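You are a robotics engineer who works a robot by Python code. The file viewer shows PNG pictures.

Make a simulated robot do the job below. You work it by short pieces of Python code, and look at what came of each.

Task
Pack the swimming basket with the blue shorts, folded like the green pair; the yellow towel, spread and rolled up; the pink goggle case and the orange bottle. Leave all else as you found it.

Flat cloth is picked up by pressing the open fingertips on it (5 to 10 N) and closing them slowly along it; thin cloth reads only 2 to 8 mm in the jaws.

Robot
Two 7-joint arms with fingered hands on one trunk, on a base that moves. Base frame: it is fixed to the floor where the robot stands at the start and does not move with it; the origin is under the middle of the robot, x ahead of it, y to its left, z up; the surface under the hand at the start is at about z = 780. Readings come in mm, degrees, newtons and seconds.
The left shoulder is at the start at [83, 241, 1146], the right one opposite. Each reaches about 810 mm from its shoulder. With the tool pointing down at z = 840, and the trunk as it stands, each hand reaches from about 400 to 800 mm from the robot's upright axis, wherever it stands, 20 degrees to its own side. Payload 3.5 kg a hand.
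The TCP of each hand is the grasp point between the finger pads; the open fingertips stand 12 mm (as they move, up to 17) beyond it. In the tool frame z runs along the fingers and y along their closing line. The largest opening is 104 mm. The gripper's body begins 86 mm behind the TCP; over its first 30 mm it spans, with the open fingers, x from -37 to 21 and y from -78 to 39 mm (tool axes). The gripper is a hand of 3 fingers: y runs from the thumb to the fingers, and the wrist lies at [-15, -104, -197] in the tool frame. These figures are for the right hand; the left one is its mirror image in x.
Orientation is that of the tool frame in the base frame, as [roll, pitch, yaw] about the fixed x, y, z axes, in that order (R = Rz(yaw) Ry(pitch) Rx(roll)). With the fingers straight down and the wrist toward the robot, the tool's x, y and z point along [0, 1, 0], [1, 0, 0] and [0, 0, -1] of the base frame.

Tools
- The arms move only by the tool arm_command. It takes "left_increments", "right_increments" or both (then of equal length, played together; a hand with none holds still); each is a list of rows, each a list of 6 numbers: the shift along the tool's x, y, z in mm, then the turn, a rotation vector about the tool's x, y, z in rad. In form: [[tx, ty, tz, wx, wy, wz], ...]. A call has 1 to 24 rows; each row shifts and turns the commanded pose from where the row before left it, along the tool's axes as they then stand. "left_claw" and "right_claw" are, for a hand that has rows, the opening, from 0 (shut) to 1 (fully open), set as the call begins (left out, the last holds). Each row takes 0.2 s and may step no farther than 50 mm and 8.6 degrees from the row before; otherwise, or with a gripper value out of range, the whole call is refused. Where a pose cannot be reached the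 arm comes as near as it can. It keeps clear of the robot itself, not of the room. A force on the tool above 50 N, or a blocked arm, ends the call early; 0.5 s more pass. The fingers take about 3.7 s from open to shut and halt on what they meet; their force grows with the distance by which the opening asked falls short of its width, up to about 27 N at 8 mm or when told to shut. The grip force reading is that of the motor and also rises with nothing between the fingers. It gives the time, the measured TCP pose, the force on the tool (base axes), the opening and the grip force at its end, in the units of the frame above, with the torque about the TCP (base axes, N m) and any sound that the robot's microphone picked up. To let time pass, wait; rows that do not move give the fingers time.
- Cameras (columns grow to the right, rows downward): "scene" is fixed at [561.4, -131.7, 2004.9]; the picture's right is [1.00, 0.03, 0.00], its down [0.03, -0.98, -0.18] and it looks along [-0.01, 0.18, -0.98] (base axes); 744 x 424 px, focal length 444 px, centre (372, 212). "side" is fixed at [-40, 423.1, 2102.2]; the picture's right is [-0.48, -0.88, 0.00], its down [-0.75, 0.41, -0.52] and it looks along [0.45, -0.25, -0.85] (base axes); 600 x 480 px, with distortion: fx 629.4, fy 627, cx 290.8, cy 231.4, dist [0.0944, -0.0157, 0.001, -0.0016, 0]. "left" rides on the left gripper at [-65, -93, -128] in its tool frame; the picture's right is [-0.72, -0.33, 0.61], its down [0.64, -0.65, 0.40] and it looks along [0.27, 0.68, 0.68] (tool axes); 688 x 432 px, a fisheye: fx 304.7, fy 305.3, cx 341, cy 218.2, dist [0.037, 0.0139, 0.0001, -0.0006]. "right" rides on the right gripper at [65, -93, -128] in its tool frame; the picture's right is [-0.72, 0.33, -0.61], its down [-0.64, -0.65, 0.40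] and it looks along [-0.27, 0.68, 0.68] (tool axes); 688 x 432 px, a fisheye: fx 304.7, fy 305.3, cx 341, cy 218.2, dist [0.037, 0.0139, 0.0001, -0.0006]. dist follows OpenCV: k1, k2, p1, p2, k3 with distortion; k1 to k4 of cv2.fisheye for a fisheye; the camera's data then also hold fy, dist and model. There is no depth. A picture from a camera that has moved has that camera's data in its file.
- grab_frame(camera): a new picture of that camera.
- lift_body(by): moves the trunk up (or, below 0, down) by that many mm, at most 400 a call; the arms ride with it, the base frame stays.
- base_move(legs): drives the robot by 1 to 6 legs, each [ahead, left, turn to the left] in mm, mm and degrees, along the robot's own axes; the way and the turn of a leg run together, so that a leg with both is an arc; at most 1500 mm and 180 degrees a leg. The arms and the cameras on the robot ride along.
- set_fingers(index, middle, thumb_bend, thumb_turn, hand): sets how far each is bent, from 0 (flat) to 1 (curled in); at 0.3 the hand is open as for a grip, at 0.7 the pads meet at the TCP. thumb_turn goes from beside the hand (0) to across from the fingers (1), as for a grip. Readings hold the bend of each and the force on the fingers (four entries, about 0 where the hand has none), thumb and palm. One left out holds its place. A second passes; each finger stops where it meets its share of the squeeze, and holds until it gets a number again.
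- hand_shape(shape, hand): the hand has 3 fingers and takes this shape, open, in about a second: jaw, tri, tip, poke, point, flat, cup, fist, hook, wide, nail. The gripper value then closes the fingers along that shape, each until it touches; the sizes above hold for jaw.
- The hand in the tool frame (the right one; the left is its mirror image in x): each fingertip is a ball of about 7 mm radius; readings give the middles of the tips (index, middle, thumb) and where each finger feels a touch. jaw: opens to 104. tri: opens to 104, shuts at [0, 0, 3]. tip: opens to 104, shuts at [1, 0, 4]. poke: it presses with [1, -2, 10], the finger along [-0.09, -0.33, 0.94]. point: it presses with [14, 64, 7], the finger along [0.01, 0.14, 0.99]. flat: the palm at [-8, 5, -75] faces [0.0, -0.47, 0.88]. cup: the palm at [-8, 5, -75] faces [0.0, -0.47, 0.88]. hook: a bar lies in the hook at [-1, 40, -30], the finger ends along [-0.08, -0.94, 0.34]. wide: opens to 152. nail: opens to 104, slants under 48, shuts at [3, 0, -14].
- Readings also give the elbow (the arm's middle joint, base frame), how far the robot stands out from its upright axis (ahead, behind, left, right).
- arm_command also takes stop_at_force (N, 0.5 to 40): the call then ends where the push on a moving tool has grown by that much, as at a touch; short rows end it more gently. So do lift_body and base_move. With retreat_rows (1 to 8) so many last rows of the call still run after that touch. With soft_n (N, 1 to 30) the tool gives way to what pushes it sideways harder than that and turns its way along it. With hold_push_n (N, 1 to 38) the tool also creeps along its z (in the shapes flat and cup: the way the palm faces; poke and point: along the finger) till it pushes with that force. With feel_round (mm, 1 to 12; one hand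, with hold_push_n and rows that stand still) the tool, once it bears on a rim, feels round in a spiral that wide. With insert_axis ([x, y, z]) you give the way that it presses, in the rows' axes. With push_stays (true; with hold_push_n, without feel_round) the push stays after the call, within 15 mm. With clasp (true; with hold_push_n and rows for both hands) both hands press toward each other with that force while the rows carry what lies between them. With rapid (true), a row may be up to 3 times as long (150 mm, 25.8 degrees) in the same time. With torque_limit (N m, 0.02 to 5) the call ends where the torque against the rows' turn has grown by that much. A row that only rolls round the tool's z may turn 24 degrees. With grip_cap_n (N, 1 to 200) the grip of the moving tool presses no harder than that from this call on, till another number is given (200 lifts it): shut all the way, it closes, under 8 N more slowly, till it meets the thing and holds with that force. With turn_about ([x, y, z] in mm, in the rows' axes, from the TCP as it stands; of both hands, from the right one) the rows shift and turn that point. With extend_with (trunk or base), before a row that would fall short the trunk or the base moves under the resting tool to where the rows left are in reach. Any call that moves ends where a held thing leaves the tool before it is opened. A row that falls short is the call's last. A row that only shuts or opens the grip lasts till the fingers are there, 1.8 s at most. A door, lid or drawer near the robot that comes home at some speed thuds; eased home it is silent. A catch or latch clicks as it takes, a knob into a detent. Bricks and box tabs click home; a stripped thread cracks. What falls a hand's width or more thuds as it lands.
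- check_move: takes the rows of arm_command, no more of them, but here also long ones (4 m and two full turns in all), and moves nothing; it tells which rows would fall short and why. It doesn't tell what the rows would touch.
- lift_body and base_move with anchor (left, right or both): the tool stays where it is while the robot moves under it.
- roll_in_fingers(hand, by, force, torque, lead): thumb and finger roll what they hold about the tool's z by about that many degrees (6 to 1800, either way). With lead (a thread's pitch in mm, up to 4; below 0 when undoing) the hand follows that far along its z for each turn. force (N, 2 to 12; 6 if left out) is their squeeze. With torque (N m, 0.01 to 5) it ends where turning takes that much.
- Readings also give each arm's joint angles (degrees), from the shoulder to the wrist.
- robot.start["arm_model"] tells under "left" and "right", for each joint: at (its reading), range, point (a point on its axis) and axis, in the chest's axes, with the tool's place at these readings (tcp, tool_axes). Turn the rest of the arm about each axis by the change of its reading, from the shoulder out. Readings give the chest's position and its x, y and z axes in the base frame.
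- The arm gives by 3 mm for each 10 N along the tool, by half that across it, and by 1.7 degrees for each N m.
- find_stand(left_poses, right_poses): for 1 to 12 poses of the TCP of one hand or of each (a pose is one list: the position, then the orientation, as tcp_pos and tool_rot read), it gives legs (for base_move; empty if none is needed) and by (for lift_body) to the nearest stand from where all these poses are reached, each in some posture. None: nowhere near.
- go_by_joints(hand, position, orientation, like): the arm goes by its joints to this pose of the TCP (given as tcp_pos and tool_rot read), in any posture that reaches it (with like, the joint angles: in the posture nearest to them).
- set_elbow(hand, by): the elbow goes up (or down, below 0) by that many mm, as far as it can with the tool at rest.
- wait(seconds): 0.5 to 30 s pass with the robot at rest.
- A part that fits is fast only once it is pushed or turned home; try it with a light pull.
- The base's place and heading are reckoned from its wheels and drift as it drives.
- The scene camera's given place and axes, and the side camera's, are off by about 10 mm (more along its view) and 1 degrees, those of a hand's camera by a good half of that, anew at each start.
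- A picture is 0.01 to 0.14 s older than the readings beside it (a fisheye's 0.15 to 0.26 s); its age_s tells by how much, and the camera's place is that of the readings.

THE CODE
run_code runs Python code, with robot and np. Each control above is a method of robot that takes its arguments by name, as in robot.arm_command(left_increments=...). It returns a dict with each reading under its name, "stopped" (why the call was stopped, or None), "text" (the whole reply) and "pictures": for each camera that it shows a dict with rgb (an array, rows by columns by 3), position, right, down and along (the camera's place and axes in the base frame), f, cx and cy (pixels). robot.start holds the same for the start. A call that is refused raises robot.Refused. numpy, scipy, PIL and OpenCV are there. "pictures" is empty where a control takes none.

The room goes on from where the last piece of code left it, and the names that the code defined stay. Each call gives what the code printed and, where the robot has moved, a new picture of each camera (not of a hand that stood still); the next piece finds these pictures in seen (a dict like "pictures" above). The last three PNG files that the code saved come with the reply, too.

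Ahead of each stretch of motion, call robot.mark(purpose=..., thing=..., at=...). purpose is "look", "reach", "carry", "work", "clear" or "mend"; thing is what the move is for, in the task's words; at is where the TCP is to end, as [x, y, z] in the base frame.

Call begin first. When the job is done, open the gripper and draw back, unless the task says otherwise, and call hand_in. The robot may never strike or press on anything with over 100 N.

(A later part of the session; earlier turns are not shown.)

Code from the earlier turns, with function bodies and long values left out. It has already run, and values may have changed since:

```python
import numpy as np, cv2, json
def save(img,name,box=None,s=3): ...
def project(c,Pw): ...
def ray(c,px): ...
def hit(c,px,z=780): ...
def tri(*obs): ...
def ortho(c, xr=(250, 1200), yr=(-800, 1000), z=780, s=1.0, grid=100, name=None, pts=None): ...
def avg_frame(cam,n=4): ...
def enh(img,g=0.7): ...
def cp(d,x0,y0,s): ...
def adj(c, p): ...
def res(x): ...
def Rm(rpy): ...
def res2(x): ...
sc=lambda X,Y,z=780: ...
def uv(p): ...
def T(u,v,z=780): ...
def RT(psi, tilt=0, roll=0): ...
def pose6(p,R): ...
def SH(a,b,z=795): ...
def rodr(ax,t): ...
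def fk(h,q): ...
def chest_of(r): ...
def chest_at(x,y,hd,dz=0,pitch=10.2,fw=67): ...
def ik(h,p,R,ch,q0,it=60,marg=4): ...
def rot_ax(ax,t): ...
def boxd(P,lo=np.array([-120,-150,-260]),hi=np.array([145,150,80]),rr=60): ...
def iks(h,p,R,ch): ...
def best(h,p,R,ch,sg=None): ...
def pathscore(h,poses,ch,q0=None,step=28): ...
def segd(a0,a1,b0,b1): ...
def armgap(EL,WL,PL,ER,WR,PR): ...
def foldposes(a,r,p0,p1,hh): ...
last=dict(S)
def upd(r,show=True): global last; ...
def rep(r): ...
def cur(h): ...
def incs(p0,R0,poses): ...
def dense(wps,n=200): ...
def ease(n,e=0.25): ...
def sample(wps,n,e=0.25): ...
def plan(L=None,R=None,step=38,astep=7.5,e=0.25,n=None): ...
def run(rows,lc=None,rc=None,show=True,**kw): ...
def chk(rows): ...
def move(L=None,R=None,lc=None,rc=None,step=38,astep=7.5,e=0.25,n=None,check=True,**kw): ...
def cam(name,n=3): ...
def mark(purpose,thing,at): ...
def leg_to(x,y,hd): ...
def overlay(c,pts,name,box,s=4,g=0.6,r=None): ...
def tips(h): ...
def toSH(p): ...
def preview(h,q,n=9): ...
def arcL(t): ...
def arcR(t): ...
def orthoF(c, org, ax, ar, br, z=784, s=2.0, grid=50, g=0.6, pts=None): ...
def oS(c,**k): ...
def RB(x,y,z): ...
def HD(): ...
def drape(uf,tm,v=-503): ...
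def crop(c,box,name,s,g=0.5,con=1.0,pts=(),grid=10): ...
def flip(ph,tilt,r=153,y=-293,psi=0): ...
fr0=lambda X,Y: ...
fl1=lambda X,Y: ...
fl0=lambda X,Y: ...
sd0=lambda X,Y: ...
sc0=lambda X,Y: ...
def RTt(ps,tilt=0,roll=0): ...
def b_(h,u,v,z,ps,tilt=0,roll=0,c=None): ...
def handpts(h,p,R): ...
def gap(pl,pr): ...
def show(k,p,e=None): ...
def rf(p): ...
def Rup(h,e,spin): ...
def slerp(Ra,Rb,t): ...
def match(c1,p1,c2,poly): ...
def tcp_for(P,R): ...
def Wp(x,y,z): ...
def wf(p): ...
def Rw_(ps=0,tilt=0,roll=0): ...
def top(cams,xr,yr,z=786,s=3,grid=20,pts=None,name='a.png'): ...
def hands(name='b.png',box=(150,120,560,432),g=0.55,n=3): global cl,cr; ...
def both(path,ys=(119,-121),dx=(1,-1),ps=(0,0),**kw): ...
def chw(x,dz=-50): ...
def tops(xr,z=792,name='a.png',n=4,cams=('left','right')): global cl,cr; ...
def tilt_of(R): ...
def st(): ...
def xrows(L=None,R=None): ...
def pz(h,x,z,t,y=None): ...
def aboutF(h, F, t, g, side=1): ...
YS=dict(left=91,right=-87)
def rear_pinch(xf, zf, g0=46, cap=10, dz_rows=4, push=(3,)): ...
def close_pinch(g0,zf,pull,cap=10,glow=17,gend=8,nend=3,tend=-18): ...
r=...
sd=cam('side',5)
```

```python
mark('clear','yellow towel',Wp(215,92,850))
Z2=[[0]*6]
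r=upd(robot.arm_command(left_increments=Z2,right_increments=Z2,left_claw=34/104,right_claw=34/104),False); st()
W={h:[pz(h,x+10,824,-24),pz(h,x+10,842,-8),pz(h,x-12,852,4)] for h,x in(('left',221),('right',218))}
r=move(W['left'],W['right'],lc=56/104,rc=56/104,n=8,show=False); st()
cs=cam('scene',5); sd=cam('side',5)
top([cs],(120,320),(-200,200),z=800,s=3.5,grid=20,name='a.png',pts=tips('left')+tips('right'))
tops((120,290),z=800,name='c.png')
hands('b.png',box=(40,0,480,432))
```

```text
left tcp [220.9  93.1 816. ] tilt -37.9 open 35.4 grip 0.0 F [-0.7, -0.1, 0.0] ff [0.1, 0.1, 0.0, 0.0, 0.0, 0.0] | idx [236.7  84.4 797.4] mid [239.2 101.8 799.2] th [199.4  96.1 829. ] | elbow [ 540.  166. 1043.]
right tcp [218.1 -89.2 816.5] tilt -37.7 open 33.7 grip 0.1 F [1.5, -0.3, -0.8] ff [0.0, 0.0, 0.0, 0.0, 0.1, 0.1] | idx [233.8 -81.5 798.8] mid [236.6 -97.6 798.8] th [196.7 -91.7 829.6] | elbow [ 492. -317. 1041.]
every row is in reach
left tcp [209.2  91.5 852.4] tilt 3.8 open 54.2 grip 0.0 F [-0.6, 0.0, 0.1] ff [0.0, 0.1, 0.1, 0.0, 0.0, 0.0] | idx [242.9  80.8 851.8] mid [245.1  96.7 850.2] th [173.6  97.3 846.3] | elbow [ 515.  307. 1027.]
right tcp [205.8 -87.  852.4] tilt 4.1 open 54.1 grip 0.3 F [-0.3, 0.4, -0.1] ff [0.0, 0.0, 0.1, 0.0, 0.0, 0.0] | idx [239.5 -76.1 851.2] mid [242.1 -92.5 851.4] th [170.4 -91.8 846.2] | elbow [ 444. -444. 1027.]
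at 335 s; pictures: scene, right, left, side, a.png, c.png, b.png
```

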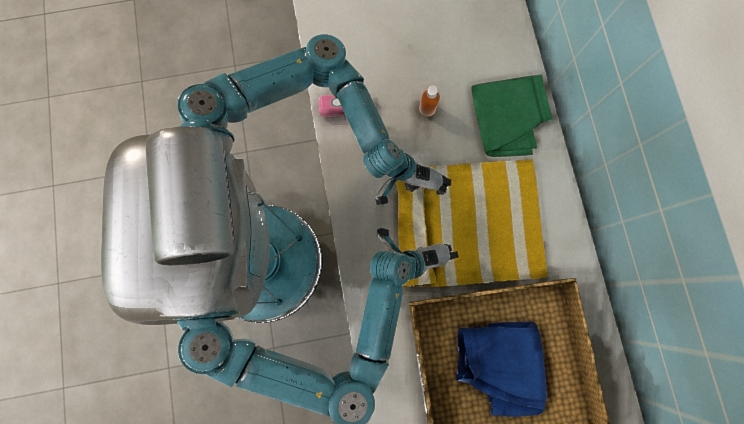

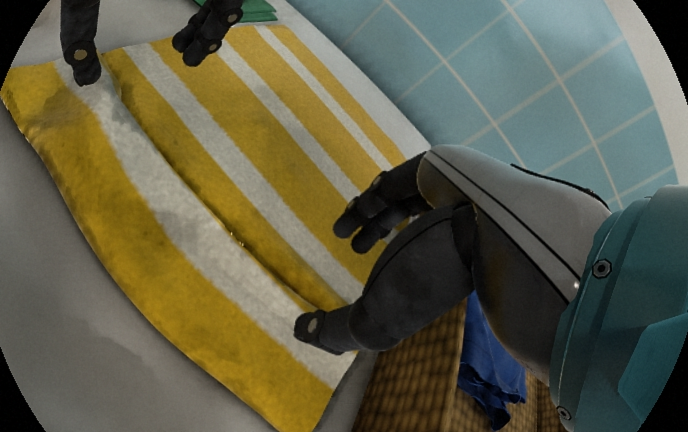

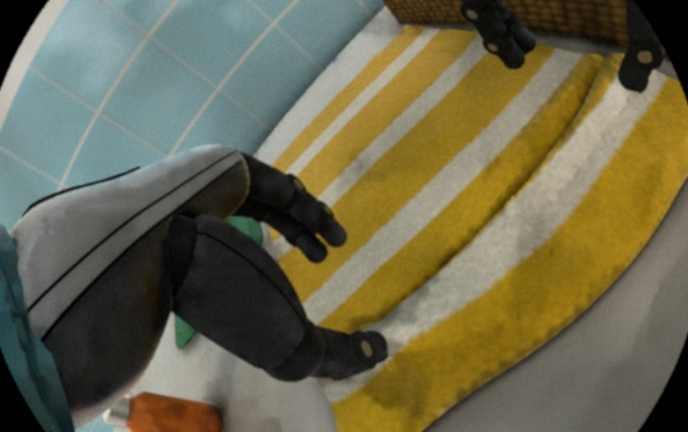

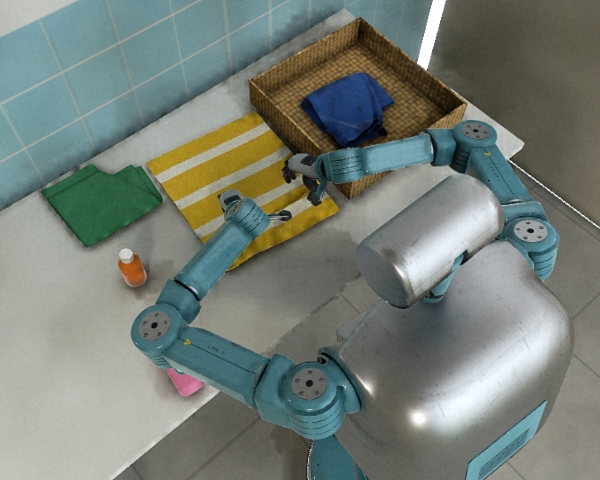

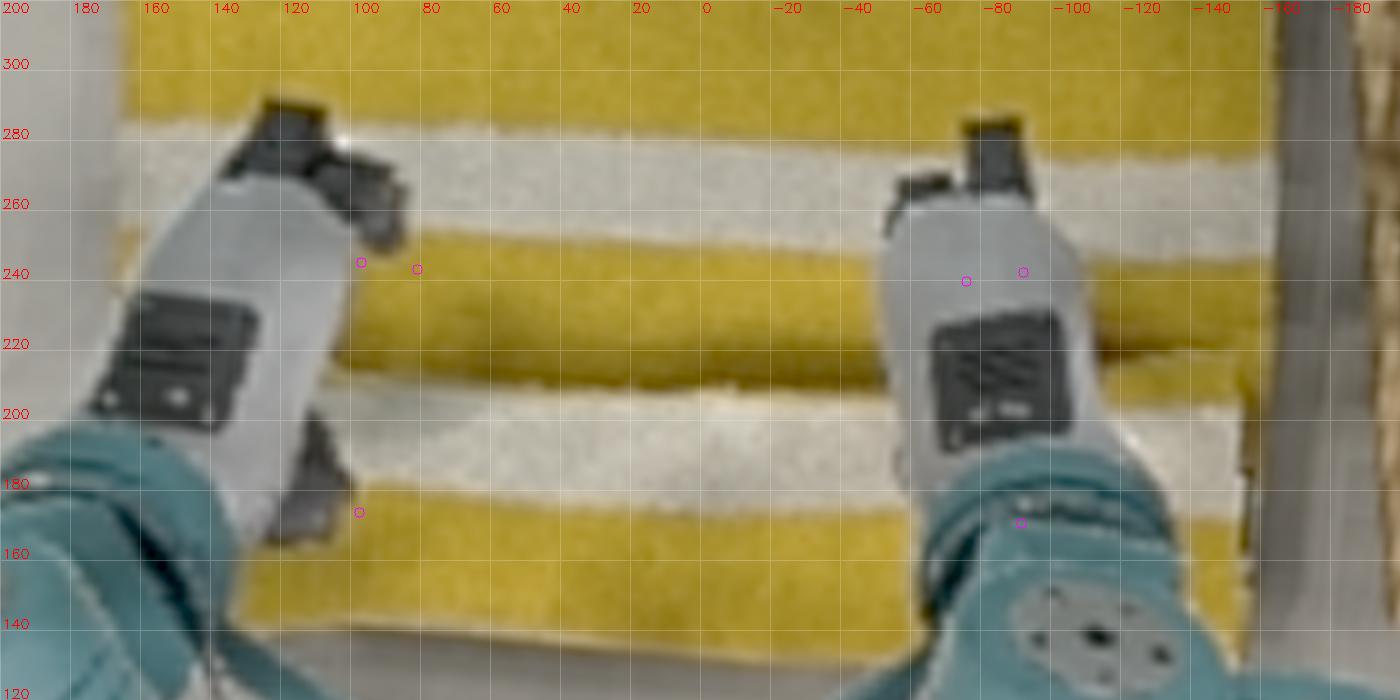

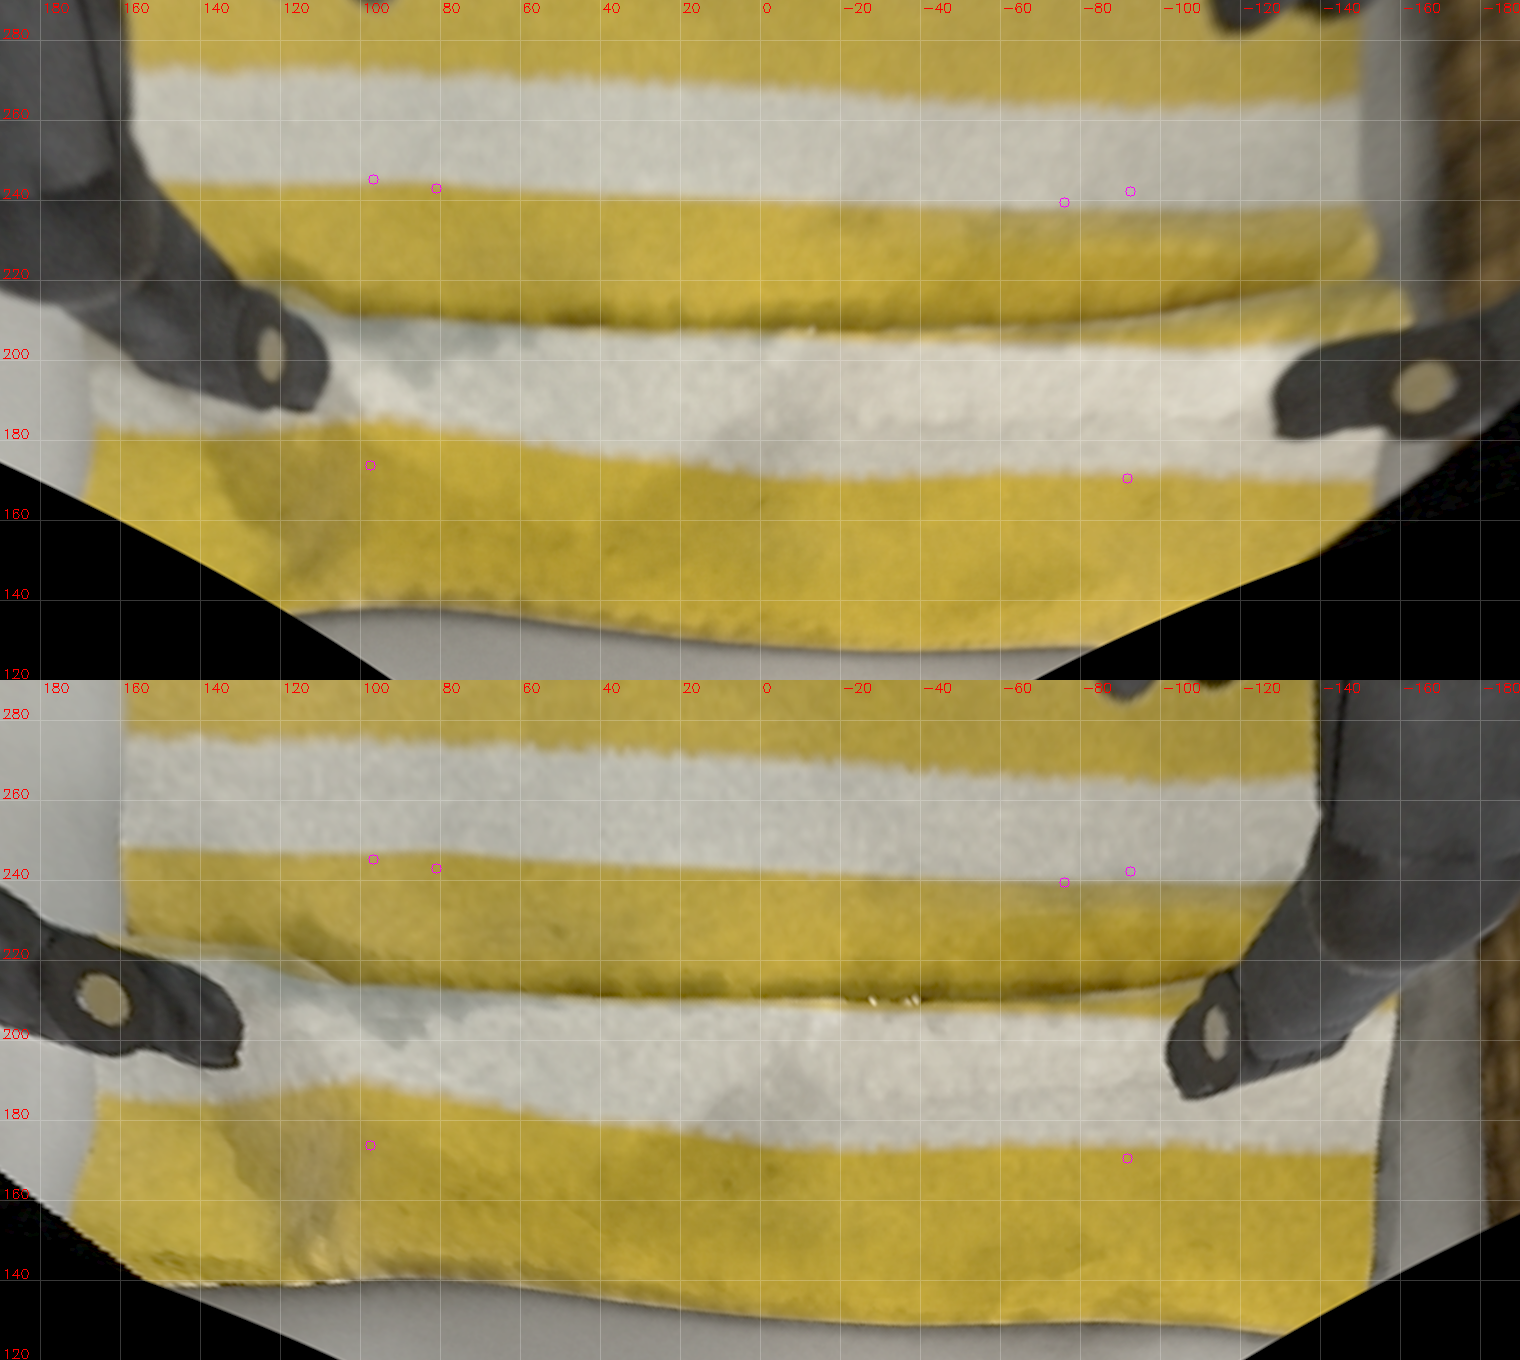

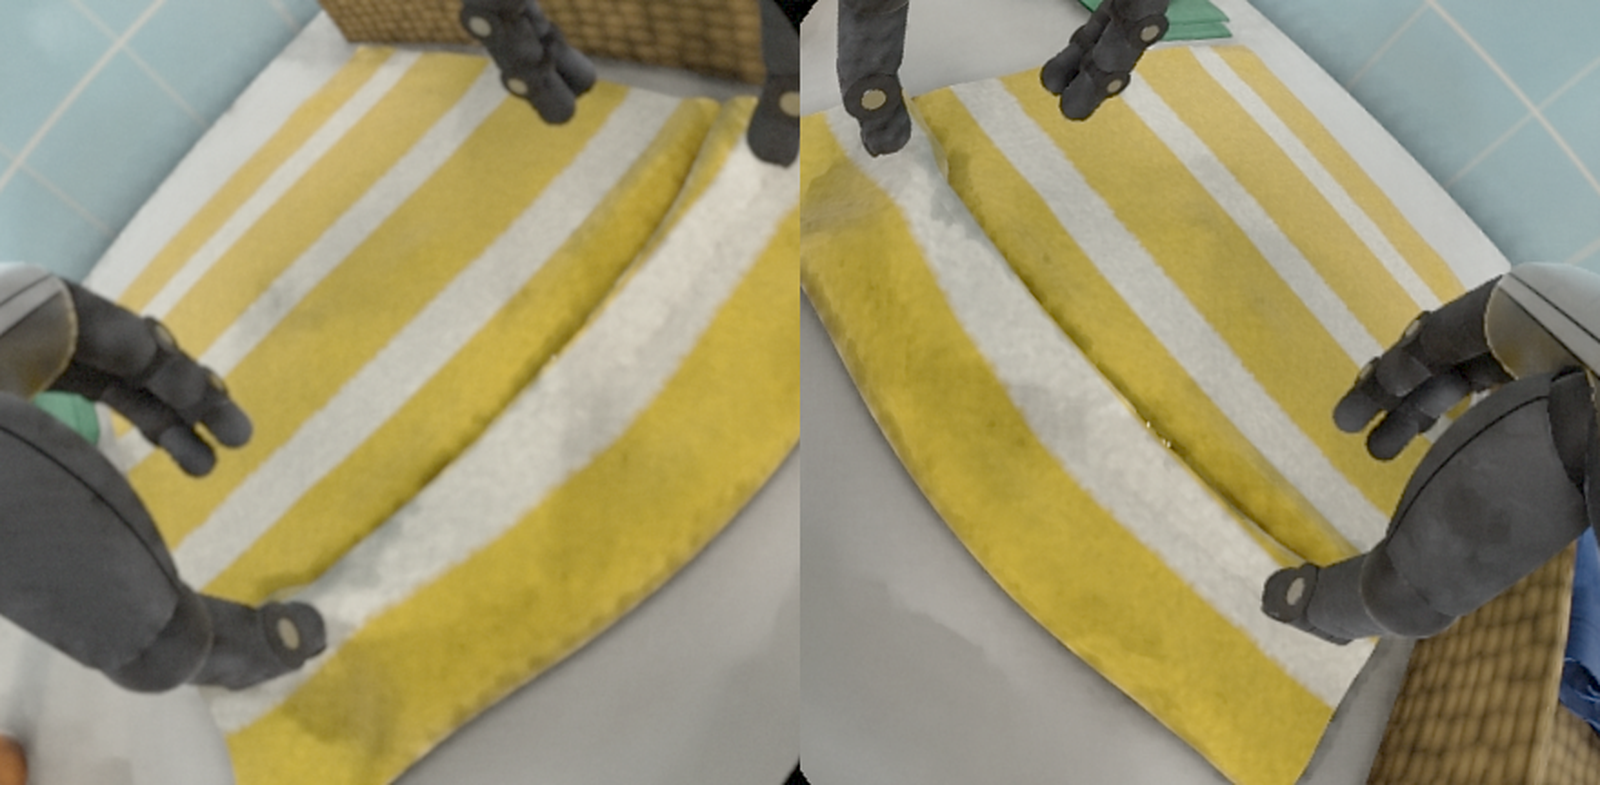

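```python
YS=dict(left=108,right=-104)
xf=dict(left=166,right=157)
def tl(z,g): return float(np.degrees(np.arcsin((z-791+0.9)/(g+14.6))))
mark('reach','yellow towel',aboutF('left',(166,799.5),8,54)[0])
W={h:[aboutF(h,(xf[h]+12,836),8,54),aboutF(h,(xf[h],799.5),tl(799.5,54),54)] for h in YS}
r=move(W['left'],W['right'],n=8,show=False); st()
tops((90,260),z=795,name='c.png')
```

```text
every row is in reach
left tcp [132.  107.8 799.1] tilt 7.9 open 54.4 grip 0.0 F [-0.4, 1.6, 1.3] ff [0.0, 0.0, 0.0, 0.0, 0.0, 0.1] | idx [165.6  97.1 801. ] mid [168.  113.  799.5] th [ 96.9 113.7 790.4] | elbow [483. 345. 990.]
right tcp [ 123.  -104.5  799.8] tilt 7.7 open 54.2 grip 0.1 F [0.1, 0.8, 2.4] ff [0.1, 0.0, 0.0, 0.0, 0.1, 0.0] | idx [156.5 -93.3 800.7] mid [ 159.3 -109.7  801.1] th [  88.  -109.6  791.4] | elbow [ 403. -477.  990.]
at 337 s; pictures: scene, right, left, side, c.png
```

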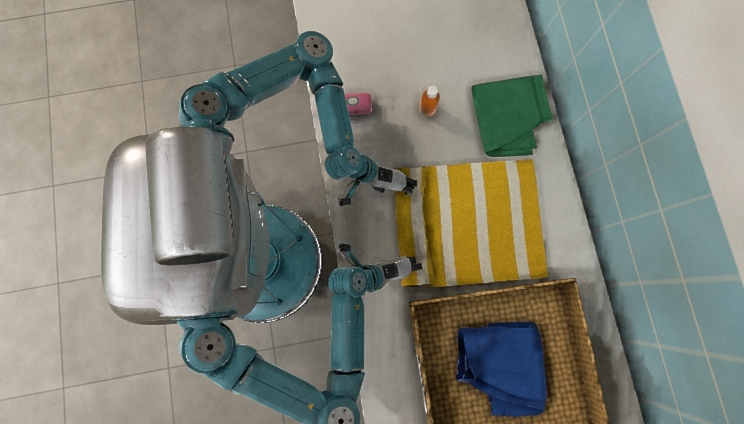

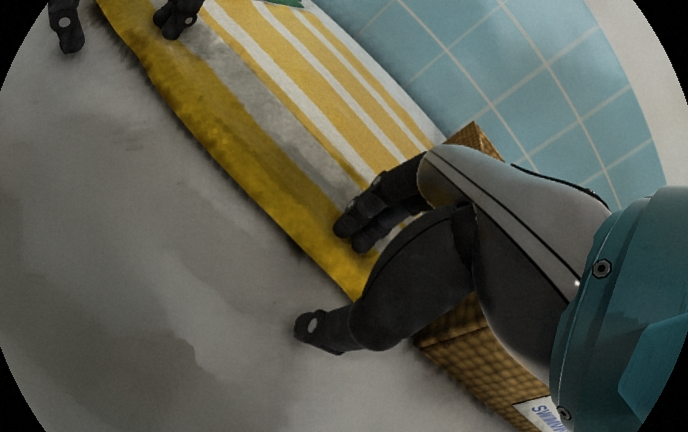

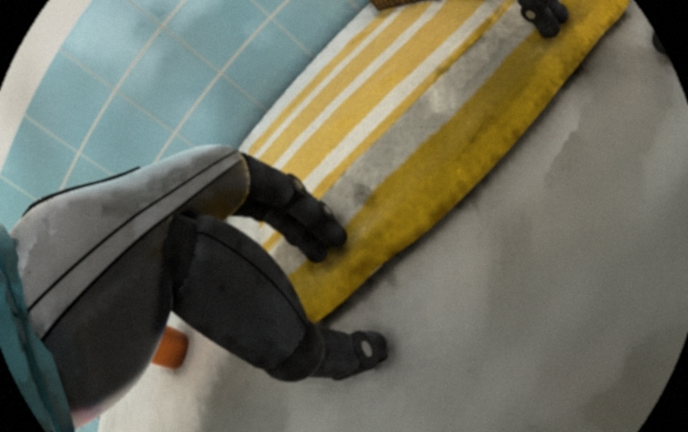

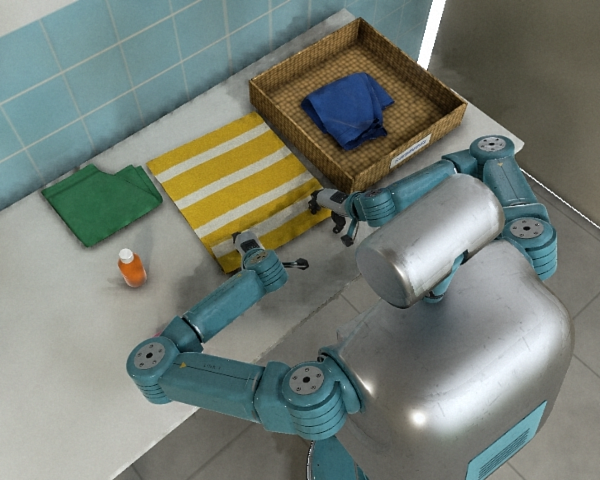

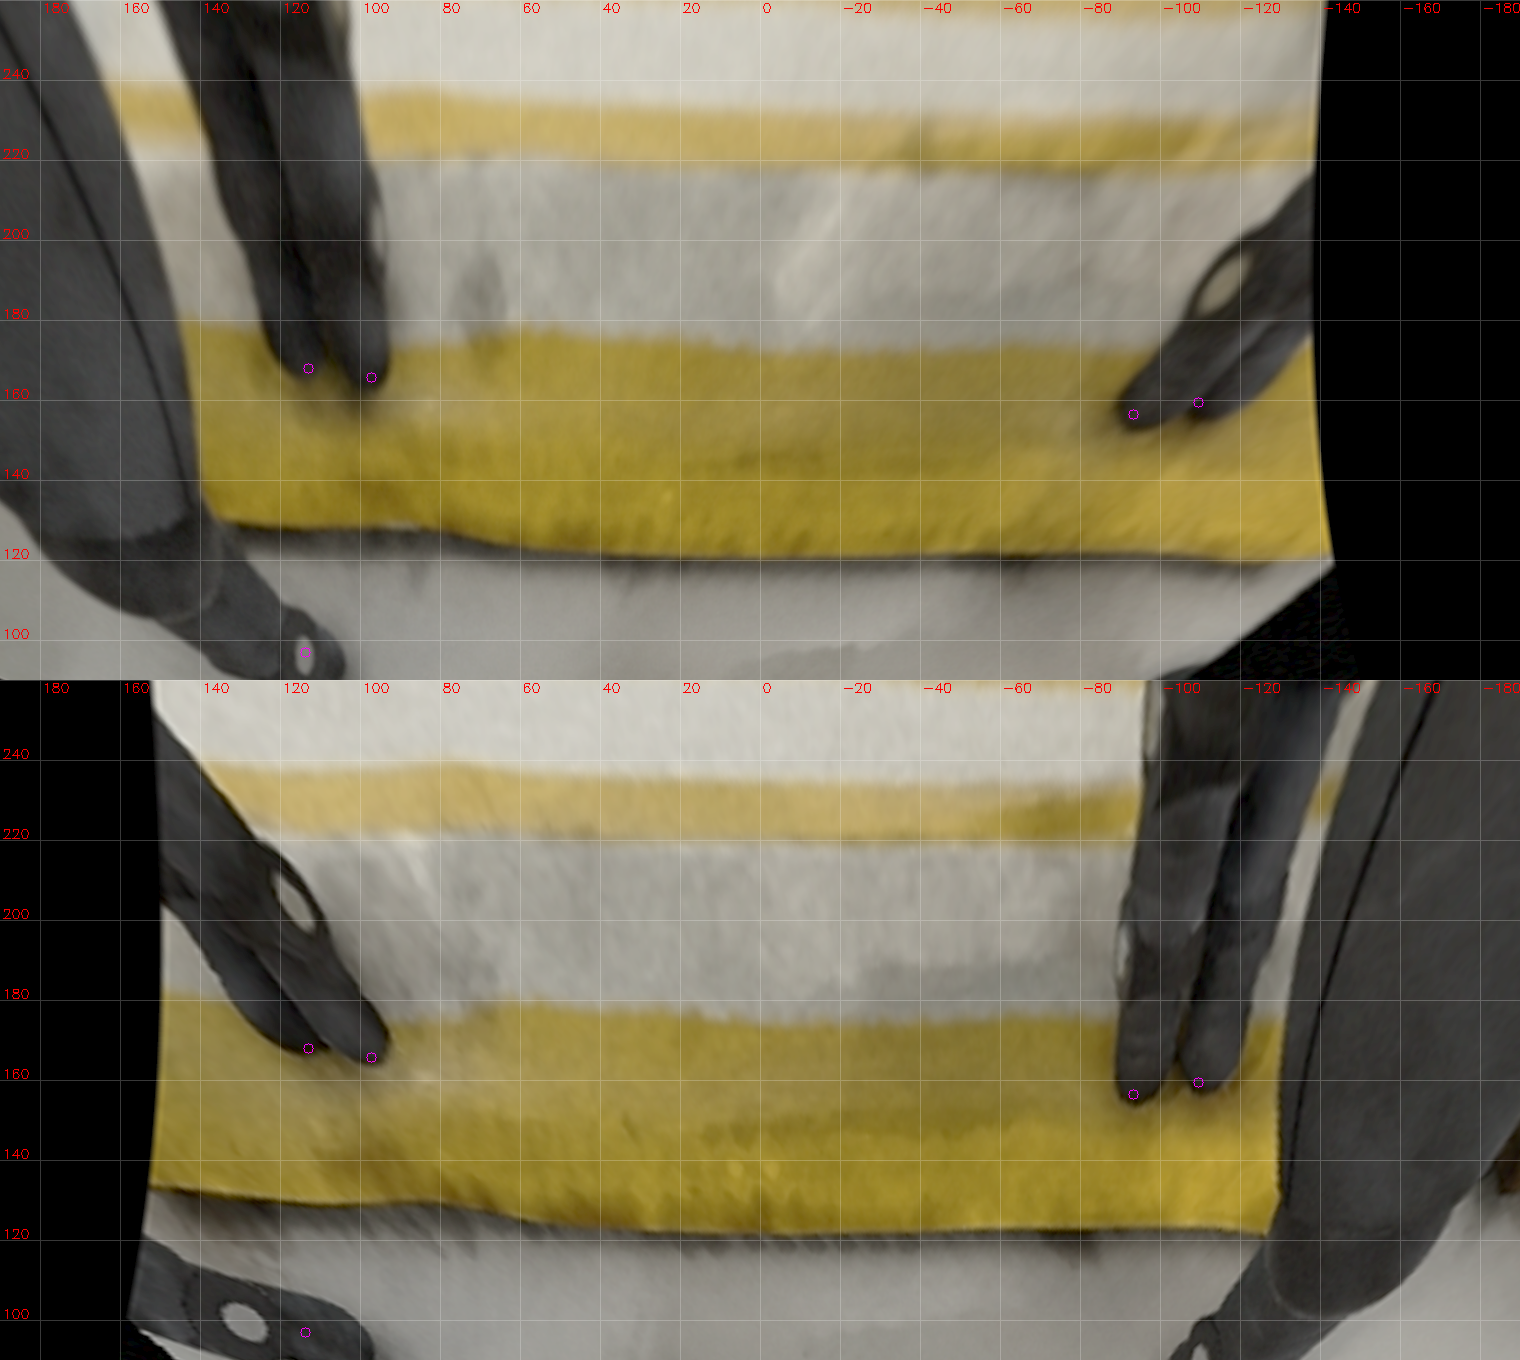

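```python
r=close_pinch(54,800.3,34,glow=15,nend=3,tend=-14)
if min(last['left_finger_force'],last['right_finger_force'])>7:
    mark('work','yellow towel',Wp(120,109,842))
    r=move([pz('left',80,822,-16,108.5),pz('left',84,840,-20,109.5),pz('left',120,845,-26,109.5)],[pz('right',76,822,-16,-104.5),pz('right',81,840,-20,-105.5),pz('right',117,845,-26,-105.5)],n=10,show=False)
    print(r['stopped']);st()
sd=cam('side',5); crop(sd,(200,170,370,300),'a.png',7,g=0.7)
tops((60,220),z=800,name='c.png')
hands('b.png',box=(40,0,480,432))
```

```text
every row is in reach
None
left tcp [123.  107.8 806.9] tilt -13.9 open 0.0 grip 10.1 F [-0.7, 0.8, 0.6] ff [0.0, 0.1, 0.0, 0.0, 0.1, 0.0] | idx [122.  101.7 804.1] mid [123.2 120.7 804.2] th [115.5 109.3 805.8] | elbow [ 507.  320. 1016.]
right tcp [ 113.9 -103.5  806.7] tilt -13.9 open 0.0 grip 10.1 F [0.6, -0.7, -0.4] ff [0.0, 0.1, 0.0, 0.0, 0.1, 0.0] | idx [112.7 -96.1 802.5] mid [ 114.1 -115.   802.8] th [ 108.3 -105.2  804.1] | elbow [ 429. -458. 1011.]
every row is in reach
None
left tcp [119.4 110.2 845.1] tilt -26.0 open 0.0 grip 3.1 F [0.4, 0.3, -0.3] ff [0.0, 0.0, 0.0, 0.1, 0.1, 0.1] | idx [119.1 103.7 840.1] mid [120.6 121.3 840.2] th [112.6 111.7 845.3] | elbow [ 521.  301. 1038.]
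right tcp [ 116.9 -105.8  844.6] tilt -26.1 open 0.0 grip 3.3 F [-0.3, -0.3, 0.0] ff [0.1, 0.0, 0.0, 0.1, 0.1, 0.1] | idx [115.3 -99.9 841. ] mid [ 119.5 -116.4  839.7] th [ 109.7 -109.   845.8] | elbow [ 449. -439. 1035.]
at 349 s; pictures: scene, right, left, side, a.png, c.png, b.png
```

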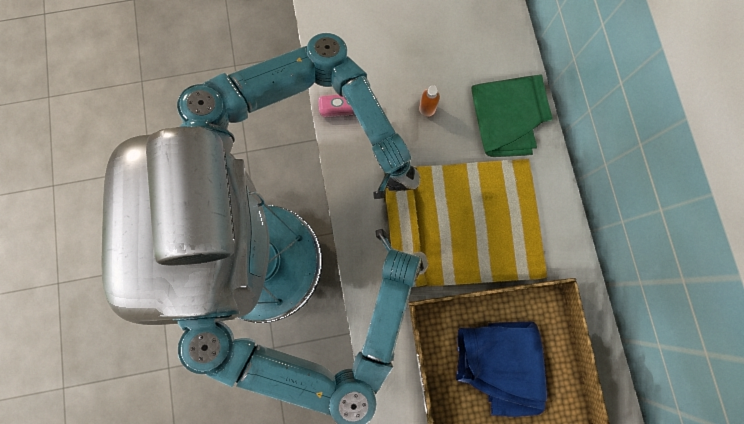

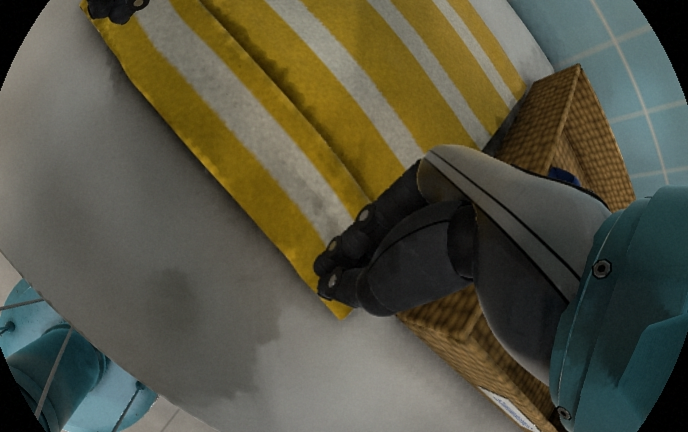

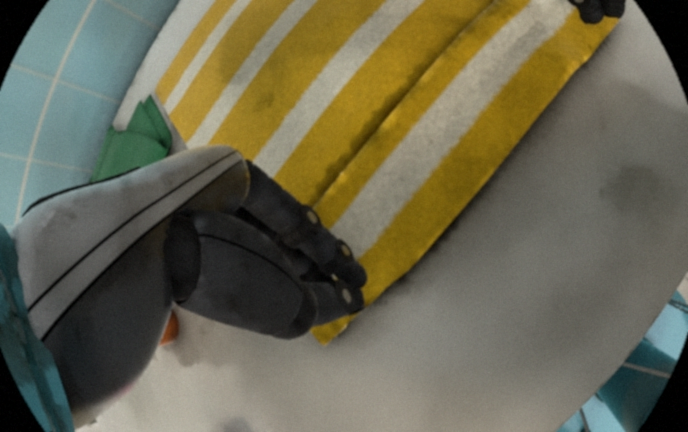

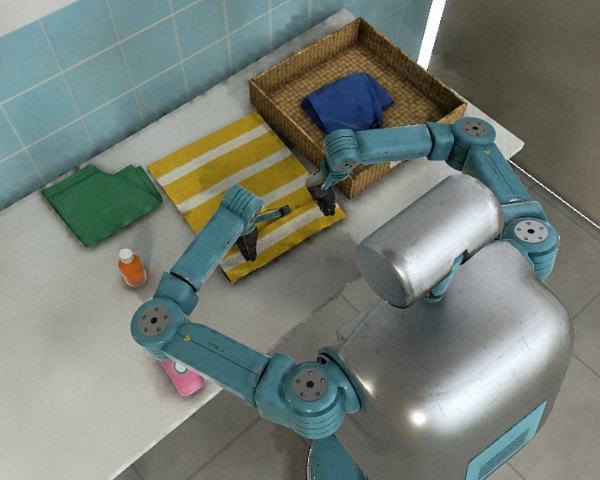

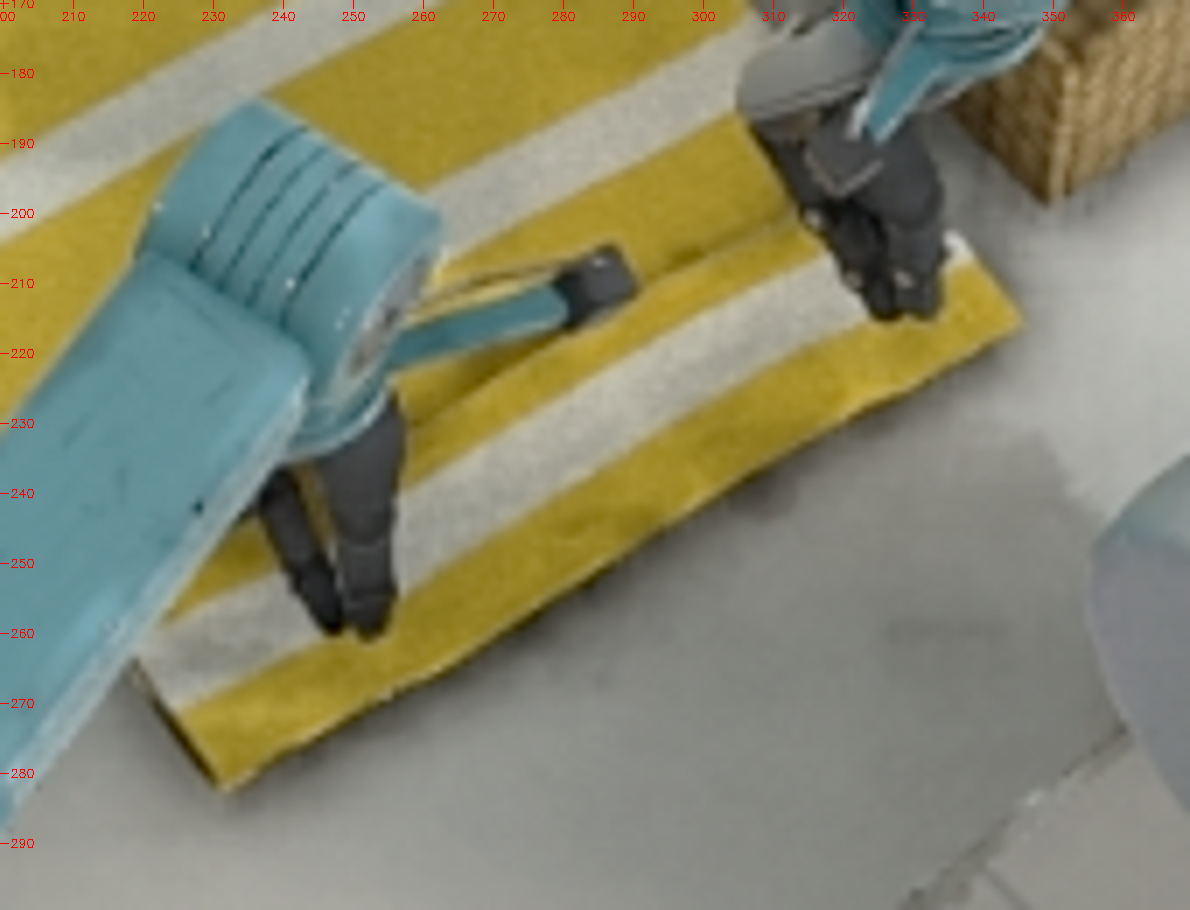

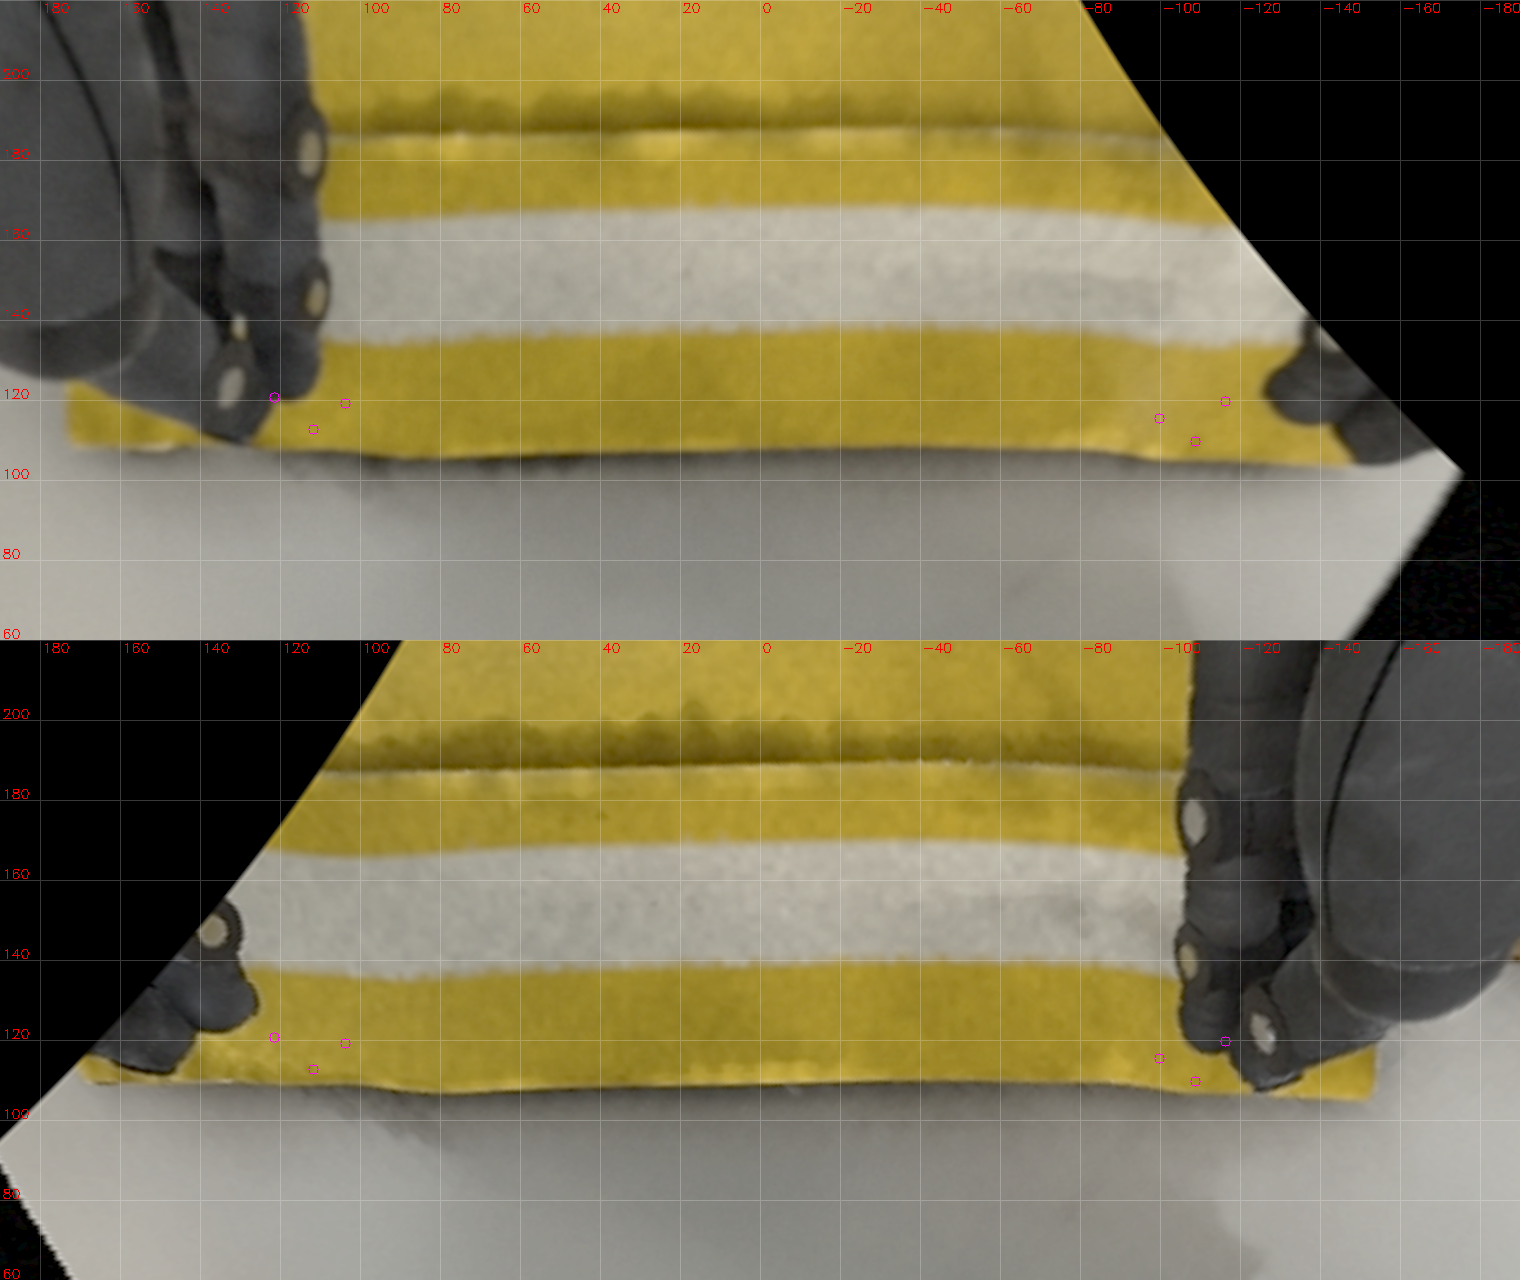

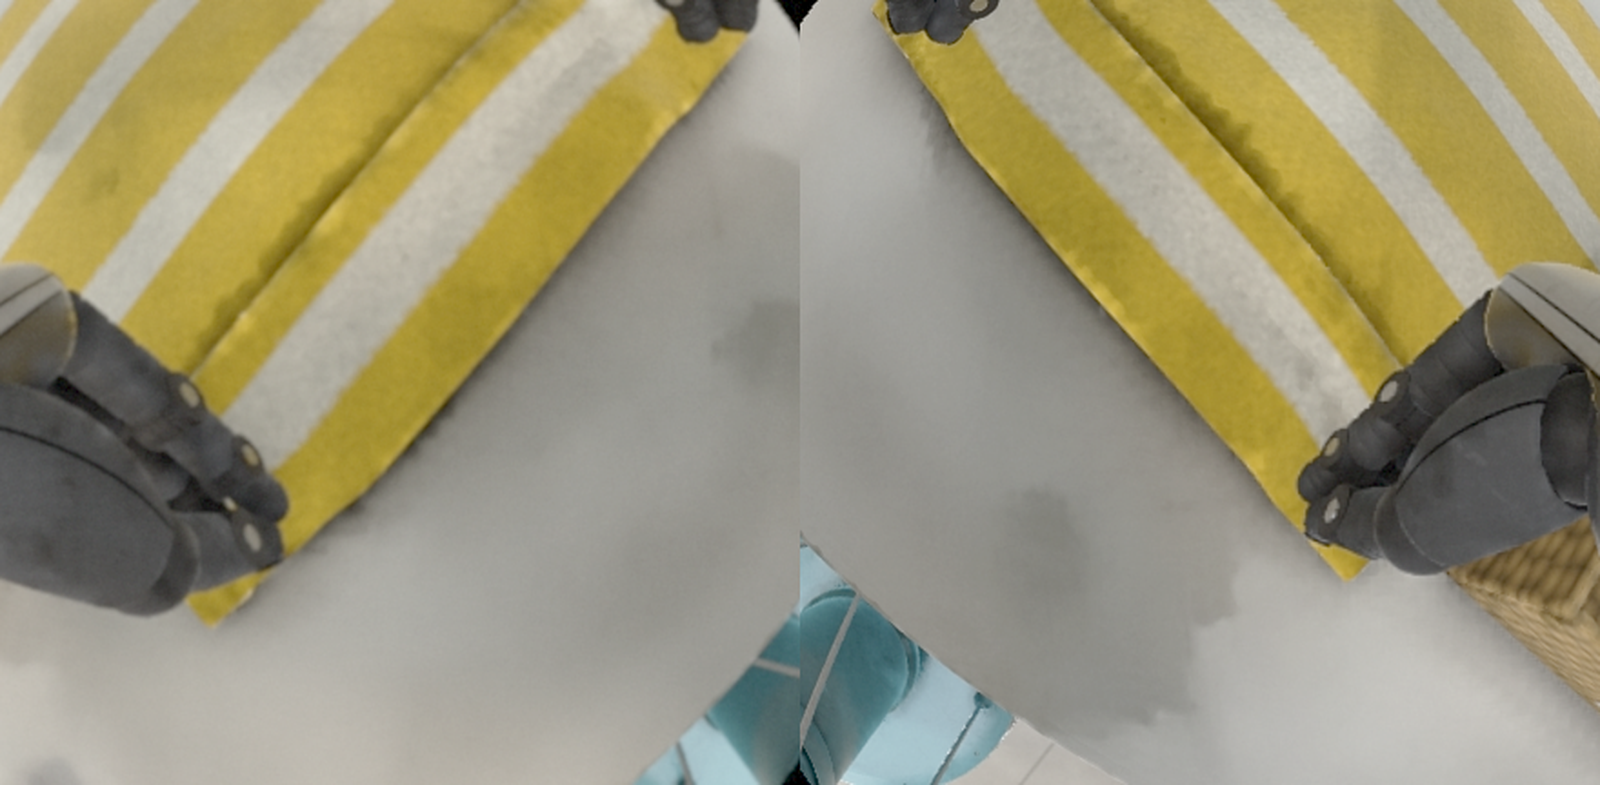

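```python
YS=dict(left=98,right=-94)
xf=dict(left=140,right=140)
mark('mend','yellow towel',aboutF('left',(140,797),6,36)[0])
W={h:[aboutF(h,(xf[h]-2,828),-6,36),aboutF(h,(xf[h],810),6,36),aboutF(h,(xf[h],799),6,36)] for h in YS}
r=move(W['left'],W['right'],lc=36/104,rc=36/104,n=10,show=False,grip_cap_n=200); st()
r=upd(robot.arm_command(left_increments=[[0]*6]*5,right_increments=[[0]*6]*5,hold_push_n=6),False); st()
tops((60,220),z=792,name='c.png')
hands('b.png',box=(40,0,480,432))
```

```text
every row is in reach
left tcp [115.   97.7 800.9] tilt 5.8 open 34.2 grip 0.0 F [-0.8, 0.6, 1.2] ff [0.0, 0.0, 0.1, 0.0, 0.0, 0.0] | idx [139.4  89.9 798.8] mid [141.6 104.5 800. ] th [ 89.6 101.4 795.1] | elbow [491. 338. 996.]
right tcp [114.6 -94.  801. ] tilt 6.0 open 37.6 grip 0.1 F [0.1, -0.5, 1.4] ff [0.0, 0.1, 0.0, 0.0, 0.1, 0.0] | idx [138.8 -84.8 799.4] mid [ 141.1 -101.3  799.9] th [ 88.6 -97.5 796.4] | elbow [ 412. -469.  993.]
left tcp [114.8  97.7 798. ] tilt 6.0 open 33.8 grip 0.1 F [-0.7, 0.2, 5.0] ff [0.0, 0.1, 0.0, 0.1, 0.0, 0.0] | idx [139.8  88.  797.1] mid [141.3 104.5 797.1] th [ 89.5 101.3 792.1] | elbow [490. 338. 994.]
right tcp [114.6 -94.1 798.1] tilt 6.2 open 37.2 grip 0.1 F [-0.8, -0.6, 4.8] ff [0.1, 0.0, 0.0, 0.0, 0.0, 0.0] | idx [138.8 -84.9 796.6] mid [ 141.  -101.4  797.1] th [ 88.6 -97.6 793.4] | elbow [ 411. -469.  991.]
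at 353 s; pictures: scene, right, left, side, c.png, b.png
```

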